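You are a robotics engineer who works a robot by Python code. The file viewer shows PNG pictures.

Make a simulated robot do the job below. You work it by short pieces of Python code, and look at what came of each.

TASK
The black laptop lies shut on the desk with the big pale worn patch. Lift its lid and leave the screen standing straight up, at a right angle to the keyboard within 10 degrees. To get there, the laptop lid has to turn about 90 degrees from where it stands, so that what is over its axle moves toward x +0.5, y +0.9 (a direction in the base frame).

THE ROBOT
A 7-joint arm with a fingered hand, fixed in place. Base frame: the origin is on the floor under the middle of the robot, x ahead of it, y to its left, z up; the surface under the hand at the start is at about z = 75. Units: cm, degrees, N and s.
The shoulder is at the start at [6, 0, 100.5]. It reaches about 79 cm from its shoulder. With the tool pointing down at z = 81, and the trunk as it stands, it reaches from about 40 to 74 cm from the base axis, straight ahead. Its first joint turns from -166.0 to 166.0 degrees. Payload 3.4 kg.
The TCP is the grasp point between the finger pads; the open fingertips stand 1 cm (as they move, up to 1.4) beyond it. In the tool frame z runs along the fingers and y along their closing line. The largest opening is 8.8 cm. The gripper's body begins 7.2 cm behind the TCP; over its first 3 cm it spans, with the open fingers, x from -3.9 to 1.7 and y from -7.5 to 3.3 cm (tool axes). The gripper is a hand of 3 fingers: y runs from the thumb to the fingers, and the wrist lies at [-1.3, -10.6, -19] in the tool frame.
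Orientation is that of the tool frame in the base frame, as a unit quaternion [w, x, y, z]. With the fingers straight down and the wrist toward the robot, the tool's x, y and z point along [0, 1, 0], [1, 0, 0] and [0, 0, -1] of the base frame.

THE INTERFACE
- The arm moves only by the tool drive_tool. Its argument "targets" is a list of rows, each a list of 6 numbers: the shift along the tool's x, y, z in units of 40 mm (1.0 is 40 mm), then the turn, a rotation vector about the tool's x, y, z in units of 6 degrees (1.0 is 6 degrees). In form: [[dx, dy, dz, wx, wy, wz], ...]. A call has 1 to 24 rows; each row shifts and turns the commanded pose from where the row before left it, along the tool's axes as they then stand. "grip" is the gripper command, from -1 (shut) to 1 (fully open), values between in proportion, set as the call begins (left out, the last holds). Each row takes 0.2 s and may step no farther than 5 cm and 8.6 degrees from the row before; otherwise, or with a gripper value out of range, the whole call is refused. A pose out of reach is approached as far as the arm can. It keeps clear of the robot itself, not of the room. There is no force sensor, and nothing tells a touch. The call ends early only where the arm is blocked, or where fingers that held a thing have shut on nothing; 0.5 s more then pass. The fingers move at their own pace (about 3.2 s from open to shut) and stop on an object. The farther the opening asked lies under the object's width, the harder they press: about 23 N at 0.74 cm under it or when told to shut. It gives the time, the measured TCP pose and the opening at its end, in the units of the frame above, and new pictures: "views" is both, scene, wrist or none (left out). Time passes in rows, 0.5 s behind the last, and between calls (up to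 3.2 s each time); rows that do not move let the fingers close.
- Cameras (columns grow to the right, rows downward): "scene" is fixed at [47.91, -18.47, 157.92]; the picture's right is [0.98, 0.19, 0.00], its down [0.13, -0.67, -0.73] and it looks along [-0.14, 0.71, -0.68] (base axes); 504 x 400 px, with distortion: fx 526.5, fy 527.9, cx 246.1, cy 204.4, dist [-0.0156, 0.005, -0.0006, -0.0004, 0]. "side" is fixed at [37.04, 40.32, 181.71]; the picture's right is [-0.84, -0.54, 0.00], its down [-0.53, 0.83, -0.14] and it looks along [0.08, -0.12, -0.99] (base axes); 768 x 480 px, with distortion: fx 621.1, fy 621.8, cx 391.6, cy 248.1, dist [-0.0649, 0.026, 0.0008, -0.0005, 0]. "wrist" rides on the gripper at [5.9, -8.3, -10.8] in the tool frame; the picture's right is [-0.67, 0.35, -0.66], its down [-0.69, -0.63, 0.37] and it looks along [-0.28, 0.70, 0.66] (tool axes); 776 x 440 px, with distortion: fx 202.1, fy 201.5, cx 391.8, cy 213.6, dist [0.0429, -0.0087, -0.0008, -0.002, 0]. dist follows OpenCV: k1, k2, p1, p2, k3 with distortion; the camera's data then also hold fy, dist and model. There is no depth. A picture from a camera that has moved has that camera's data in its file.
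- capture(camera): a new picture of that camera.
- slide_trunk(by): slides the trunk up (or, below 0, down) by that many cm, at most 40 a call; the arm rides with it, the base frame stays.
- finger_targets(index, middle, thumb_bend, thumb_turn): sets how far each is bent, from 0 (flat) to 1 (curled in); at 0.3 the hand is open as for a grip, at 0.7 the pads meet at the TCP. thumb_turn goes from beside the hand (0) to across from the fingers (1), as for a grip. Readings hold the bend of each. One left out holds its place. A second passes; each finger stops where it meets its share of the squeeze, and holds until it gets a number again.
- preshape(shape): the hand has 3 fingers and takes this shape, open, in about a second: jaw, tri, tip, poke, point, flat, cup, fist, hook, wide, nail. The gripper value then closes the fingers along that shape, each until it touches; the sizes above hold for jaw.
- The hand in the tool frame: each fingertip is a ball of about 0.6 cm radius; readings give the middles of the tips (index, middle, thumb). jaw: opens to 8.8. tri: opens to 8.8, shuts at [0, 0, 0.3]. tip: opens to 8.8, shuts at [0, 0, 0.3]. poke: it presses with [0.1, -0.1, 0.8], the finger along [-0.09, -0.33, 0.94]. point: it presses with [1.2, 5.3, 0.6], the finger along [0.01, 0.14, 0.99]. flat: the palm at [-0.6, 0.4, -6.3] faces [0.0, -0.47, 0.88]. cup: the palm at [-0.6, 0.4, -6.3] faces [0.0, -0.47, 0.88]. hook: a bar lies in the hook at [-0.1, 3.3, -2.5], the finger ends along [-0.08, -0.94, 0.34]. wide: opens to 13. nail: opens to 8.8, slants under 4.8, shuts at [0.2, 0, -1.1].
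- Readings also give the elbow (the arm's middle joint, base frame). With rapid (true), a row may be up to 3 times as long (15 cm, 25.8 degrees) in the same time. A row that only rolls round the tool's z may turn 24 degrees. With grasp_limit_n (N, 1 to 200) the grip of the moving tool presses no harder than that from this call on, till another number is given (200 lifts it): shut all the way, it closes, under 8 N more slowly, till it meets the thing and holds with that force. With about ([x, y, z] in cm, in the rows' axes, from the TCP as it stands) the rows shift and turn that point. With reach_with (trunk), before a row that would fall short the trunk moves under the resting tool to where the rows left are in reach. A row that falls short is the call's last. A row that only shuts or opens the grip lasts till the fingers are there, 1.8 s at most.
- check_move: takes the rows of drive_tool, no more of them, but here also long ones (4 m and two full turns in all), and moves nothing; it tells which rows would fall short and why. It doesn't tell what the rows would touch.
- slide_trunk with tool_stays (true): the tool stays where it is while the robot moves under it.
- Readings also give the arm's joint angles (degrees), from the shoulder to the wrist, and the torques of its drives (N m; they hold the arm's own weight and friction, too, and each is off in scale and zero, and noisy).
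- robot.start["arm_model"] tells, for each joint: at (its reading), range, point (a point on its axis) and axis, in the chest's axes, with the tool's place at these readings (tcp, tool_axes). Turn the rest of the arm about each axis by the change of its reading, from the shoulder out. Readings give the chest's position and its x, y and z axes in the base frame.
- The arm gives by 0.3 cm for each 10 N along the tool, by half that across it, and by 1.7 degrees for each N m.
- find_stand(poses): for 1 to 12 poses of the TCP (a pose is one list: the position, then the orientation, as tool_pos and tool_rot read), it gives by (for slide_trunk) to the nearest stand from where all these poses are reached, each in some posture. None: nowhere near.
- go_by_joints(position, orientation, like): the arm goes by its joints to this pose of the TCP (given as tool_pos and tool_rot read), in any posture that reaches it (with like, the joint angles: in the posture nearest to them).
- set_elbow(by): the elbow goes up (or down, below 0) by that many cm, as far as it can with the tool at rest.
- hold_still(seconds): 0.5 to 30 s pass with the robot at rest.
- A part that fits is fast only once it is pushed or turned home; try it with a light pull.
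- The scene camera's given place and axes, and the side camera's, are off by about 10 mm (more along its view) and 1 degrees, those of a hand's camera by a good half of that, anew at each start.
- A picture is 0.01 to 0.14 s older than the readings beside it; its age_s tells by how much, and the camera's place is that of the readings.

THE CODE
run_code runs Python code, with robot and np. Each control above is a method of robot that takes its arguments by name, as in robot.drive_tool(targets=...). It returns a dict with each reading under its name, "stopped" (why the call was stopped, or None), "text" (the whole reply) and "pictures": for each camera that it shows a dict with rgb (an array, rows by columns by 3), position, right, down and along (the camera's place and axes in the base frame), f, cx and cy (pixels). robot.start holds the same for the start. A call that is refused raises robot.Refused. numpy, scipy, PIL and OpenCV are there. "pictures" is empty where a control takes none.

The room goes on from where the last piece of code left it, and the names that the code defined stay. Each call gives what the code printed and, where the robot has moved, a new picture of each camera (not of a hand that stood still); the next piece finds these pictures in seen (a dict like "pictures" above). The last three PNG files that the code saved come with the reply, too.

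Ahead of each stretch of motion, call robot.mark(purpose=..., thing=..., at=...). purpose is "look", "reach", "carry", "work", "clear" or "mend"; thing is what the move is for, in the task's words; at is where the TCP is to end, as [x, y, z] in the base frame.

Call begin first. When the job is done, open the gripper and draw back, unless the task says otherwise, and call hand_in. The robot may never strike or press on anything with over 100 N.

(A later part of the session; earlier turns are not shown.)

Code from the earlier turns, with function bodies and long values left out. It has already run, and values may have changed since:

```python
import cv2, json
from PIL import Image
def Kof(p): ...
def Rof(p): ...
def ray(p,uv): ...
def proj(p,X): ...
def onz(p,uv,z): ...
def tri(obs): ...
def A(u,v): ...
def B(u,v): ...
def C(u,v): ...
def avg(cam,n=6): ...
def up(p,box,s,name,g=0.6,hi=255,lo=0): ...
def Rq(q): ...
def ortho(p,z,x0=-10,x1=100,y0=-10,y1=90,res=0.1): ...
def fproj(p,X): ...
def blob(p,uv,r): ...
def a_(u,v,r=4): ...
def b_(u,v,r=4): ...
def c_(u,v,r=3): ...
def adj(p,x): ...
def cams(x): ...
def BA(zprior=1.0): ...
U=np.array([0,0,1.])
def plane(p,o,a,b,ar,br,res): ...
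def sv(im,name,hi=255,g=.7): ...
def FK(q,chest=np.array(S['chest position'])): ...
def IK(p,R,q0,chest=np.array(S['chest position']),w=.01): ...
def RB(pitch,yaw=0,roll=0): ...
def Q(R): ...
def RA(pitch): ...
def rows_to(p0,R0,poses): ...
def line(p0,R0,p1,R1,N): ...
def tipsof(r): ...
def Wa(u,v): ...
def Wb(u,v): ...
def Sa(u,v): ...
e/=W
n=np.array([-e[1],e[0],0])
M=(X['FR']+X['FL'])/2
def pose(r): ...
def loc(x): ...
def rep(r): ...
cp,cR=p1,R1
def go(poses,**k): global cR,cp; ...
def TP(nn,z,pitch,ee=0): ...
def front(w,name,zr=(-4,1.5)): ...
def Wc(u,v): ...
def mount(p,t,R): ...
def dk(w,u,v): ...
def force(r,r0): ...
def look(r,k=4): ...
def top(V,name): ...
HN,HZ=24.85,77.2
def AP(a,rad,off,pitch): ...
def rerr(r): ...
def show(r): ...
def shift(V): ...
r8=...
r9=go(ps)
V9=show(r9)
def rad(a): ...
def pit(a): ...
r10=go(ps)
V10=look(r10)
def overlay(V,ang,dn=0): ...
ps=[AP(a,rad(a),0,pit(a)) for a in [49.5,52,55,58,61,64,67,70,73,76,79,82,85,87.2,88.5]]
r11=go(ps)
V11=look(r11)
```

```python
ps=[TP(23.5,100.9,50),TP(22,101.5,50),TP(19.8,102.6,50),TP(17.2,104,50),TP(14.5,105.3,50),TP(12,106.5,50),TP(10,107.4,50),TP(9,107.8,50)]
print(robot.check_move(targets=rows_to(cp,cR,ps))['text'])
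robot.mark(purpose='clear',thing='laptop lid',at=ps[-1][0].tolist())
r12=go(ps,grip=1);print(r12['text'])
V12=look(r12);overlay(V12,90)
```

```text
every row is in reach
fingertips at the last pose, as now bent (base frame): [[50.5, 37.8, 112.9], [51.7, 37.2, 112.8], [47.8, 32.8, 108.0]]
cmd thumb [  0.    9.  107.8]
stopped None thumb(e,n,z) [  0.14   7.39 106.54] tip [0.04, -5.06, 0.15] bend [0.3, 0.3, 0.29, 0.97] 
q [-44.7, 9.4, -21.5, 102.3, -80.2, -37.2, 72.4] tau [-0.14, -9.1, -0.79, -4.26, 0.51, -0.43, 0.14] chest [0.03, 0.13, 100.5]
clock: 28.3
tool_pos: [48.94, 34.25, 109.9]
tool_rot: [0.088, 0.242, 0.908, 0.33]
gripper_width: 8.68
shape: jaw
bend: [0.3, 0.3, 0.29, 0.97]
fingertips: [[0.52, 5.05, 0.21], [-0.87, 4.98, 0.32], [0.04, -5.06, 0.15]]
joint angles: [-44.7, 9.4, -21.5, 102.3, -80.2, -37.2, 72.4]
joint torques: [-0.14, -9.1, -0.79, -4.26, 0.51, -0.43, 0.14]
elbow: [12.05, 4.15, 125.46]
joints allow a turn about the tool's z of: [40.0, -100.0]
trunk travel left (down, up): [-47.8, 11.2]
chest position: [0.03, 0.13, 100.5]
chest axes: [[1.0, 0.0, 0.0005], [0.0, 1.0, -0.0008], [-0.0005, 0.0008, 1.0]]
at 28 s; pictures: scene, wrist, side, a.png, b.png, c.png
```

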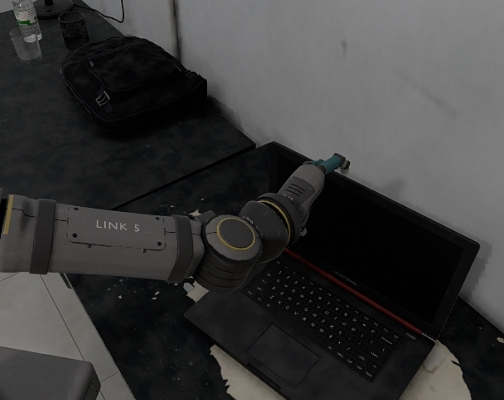

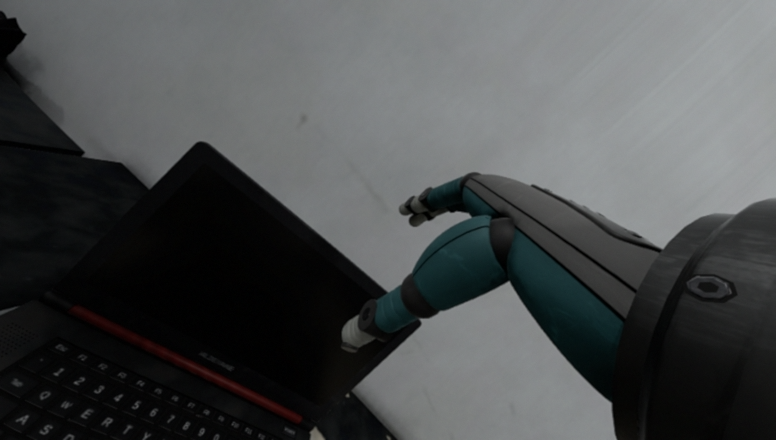

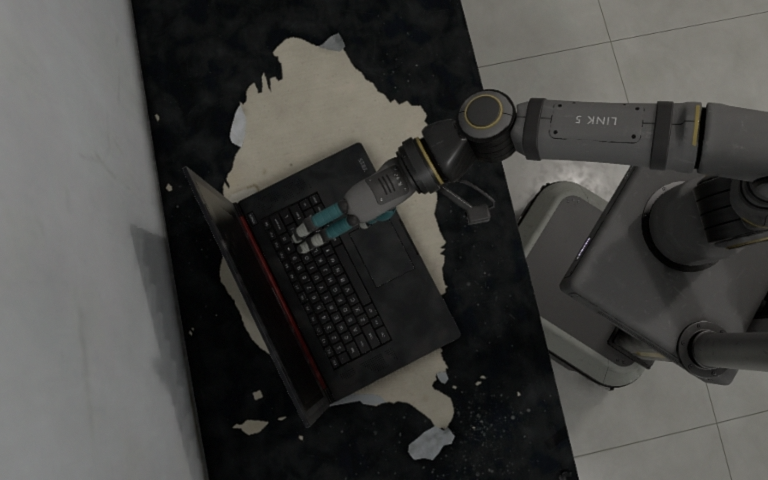

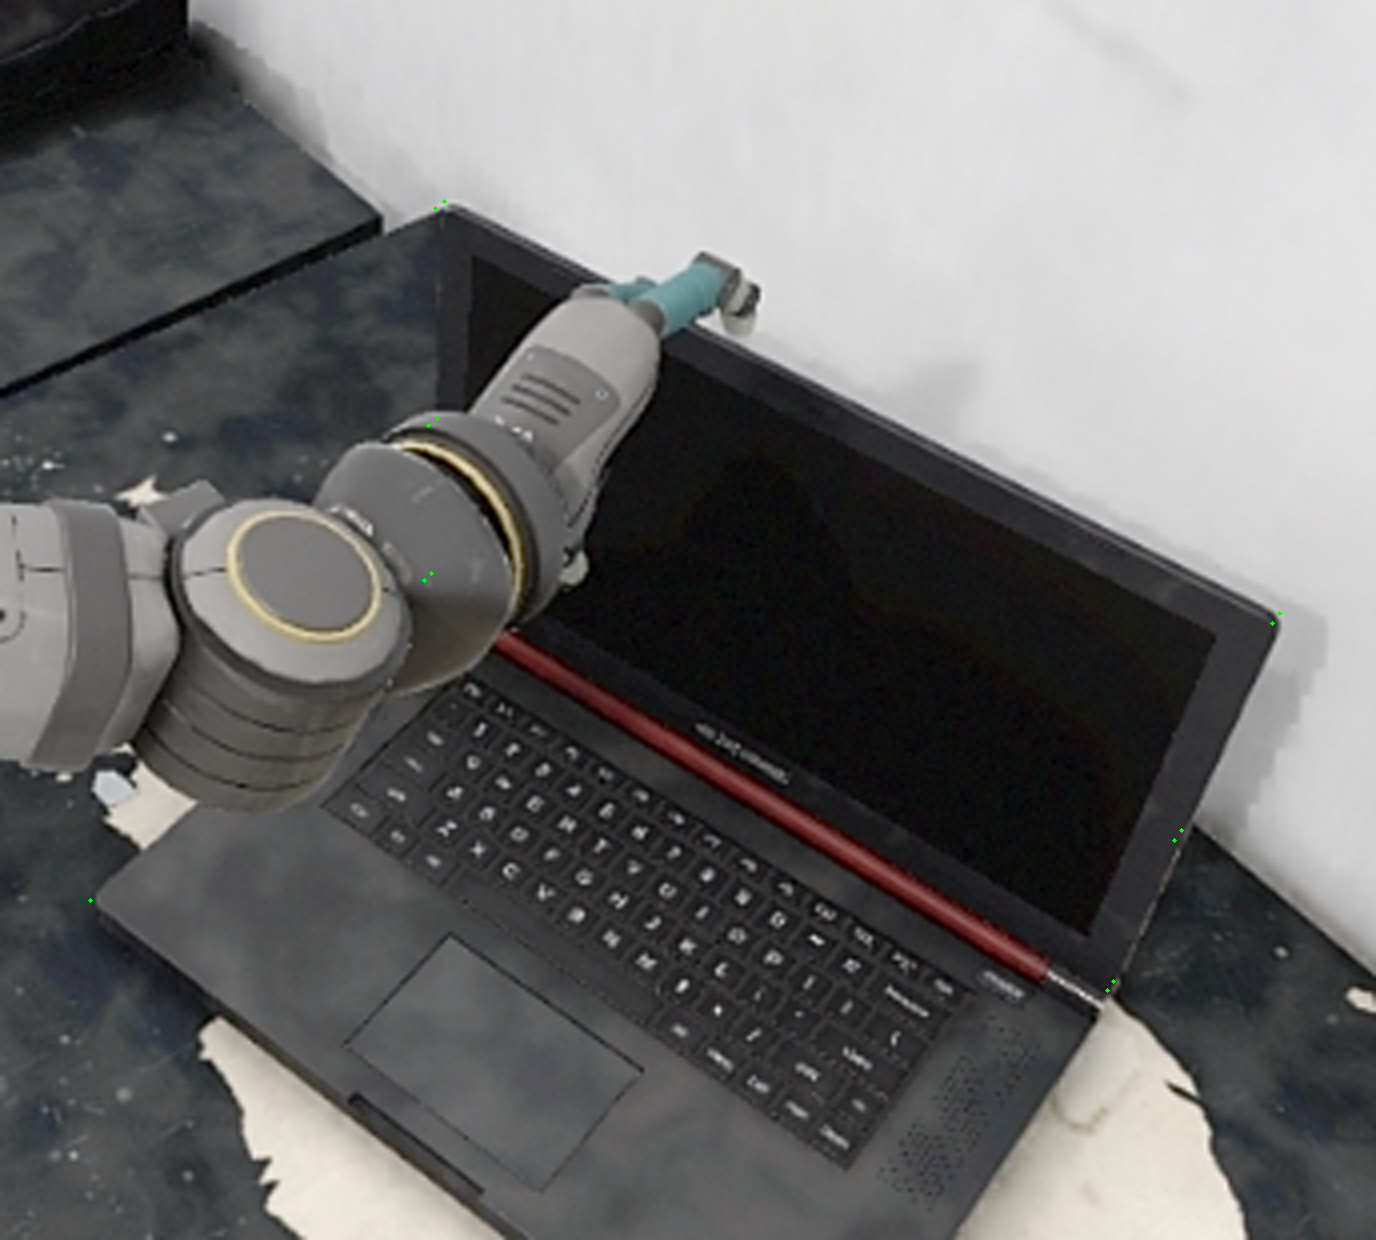

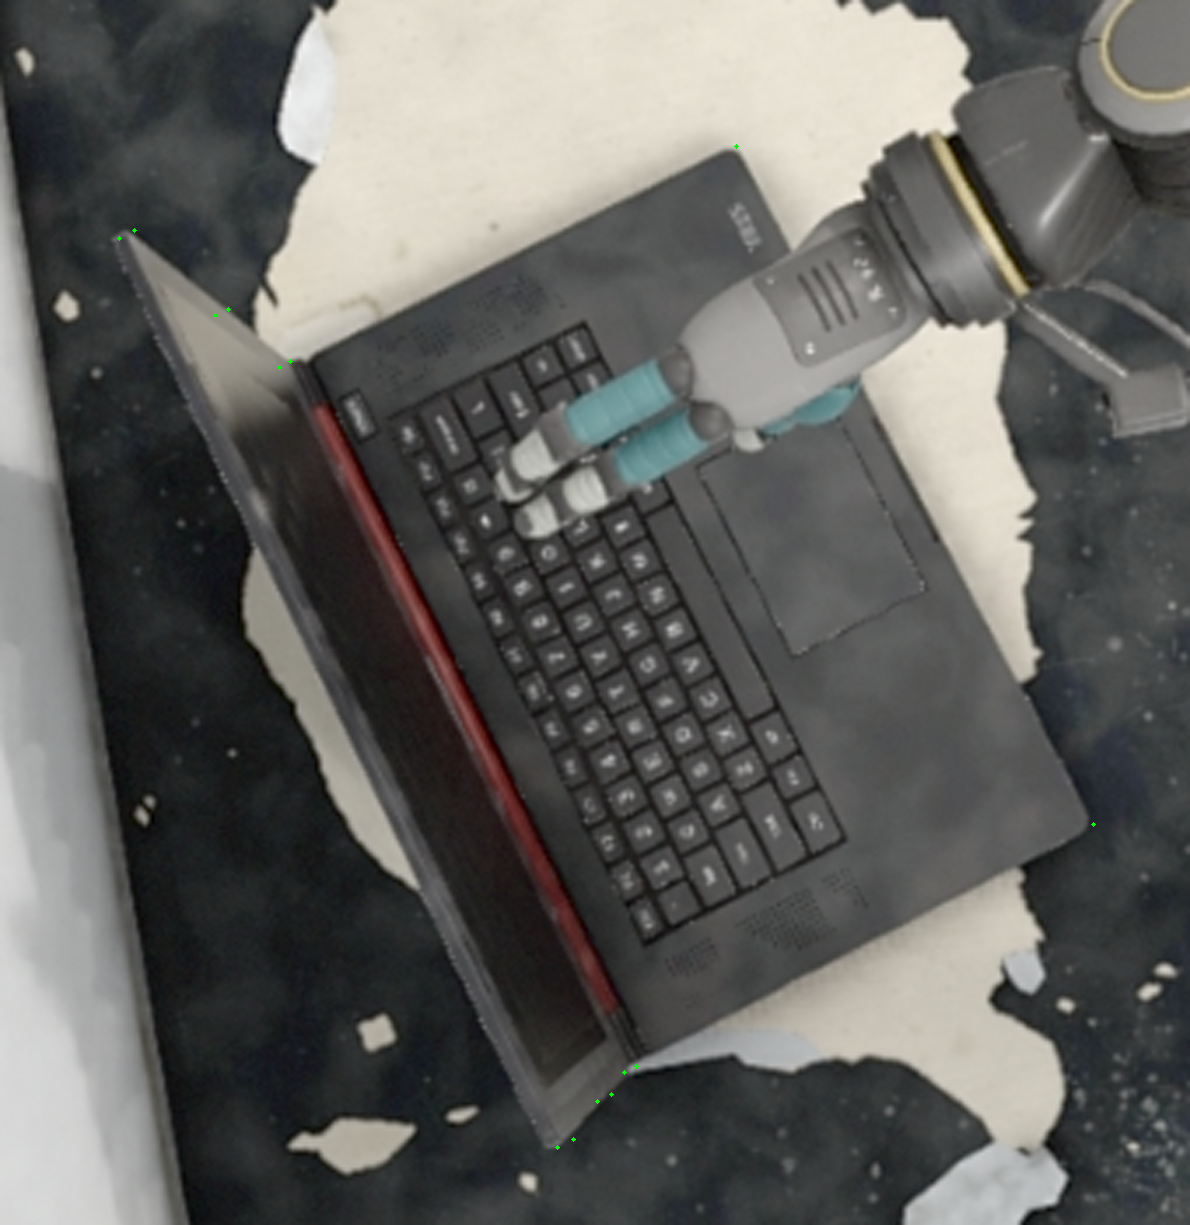

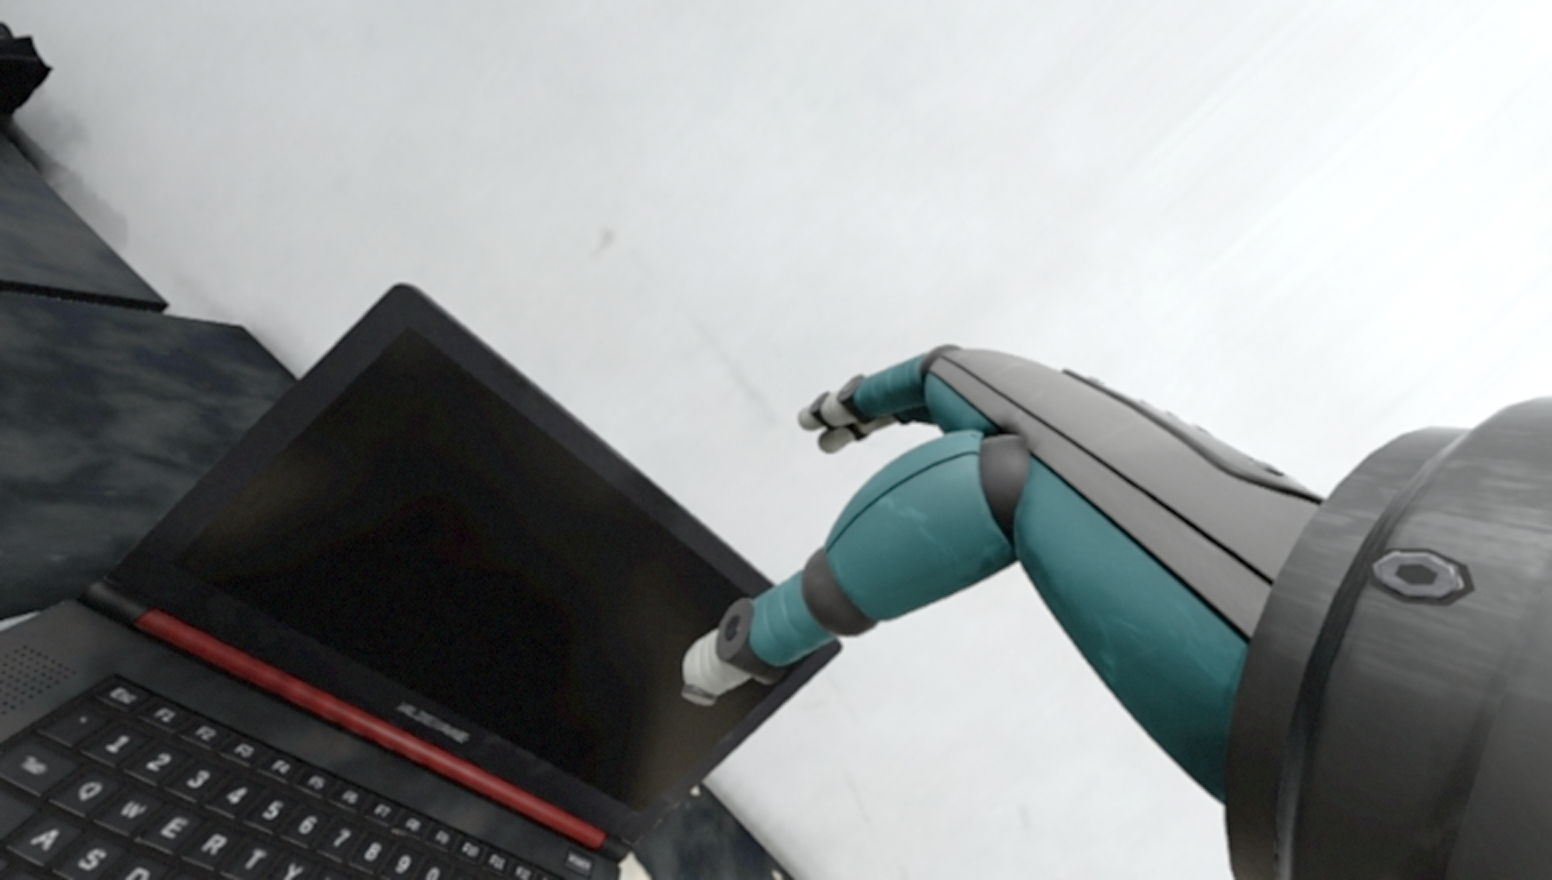

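Request:
hand_in()

```text
Handed in.
```

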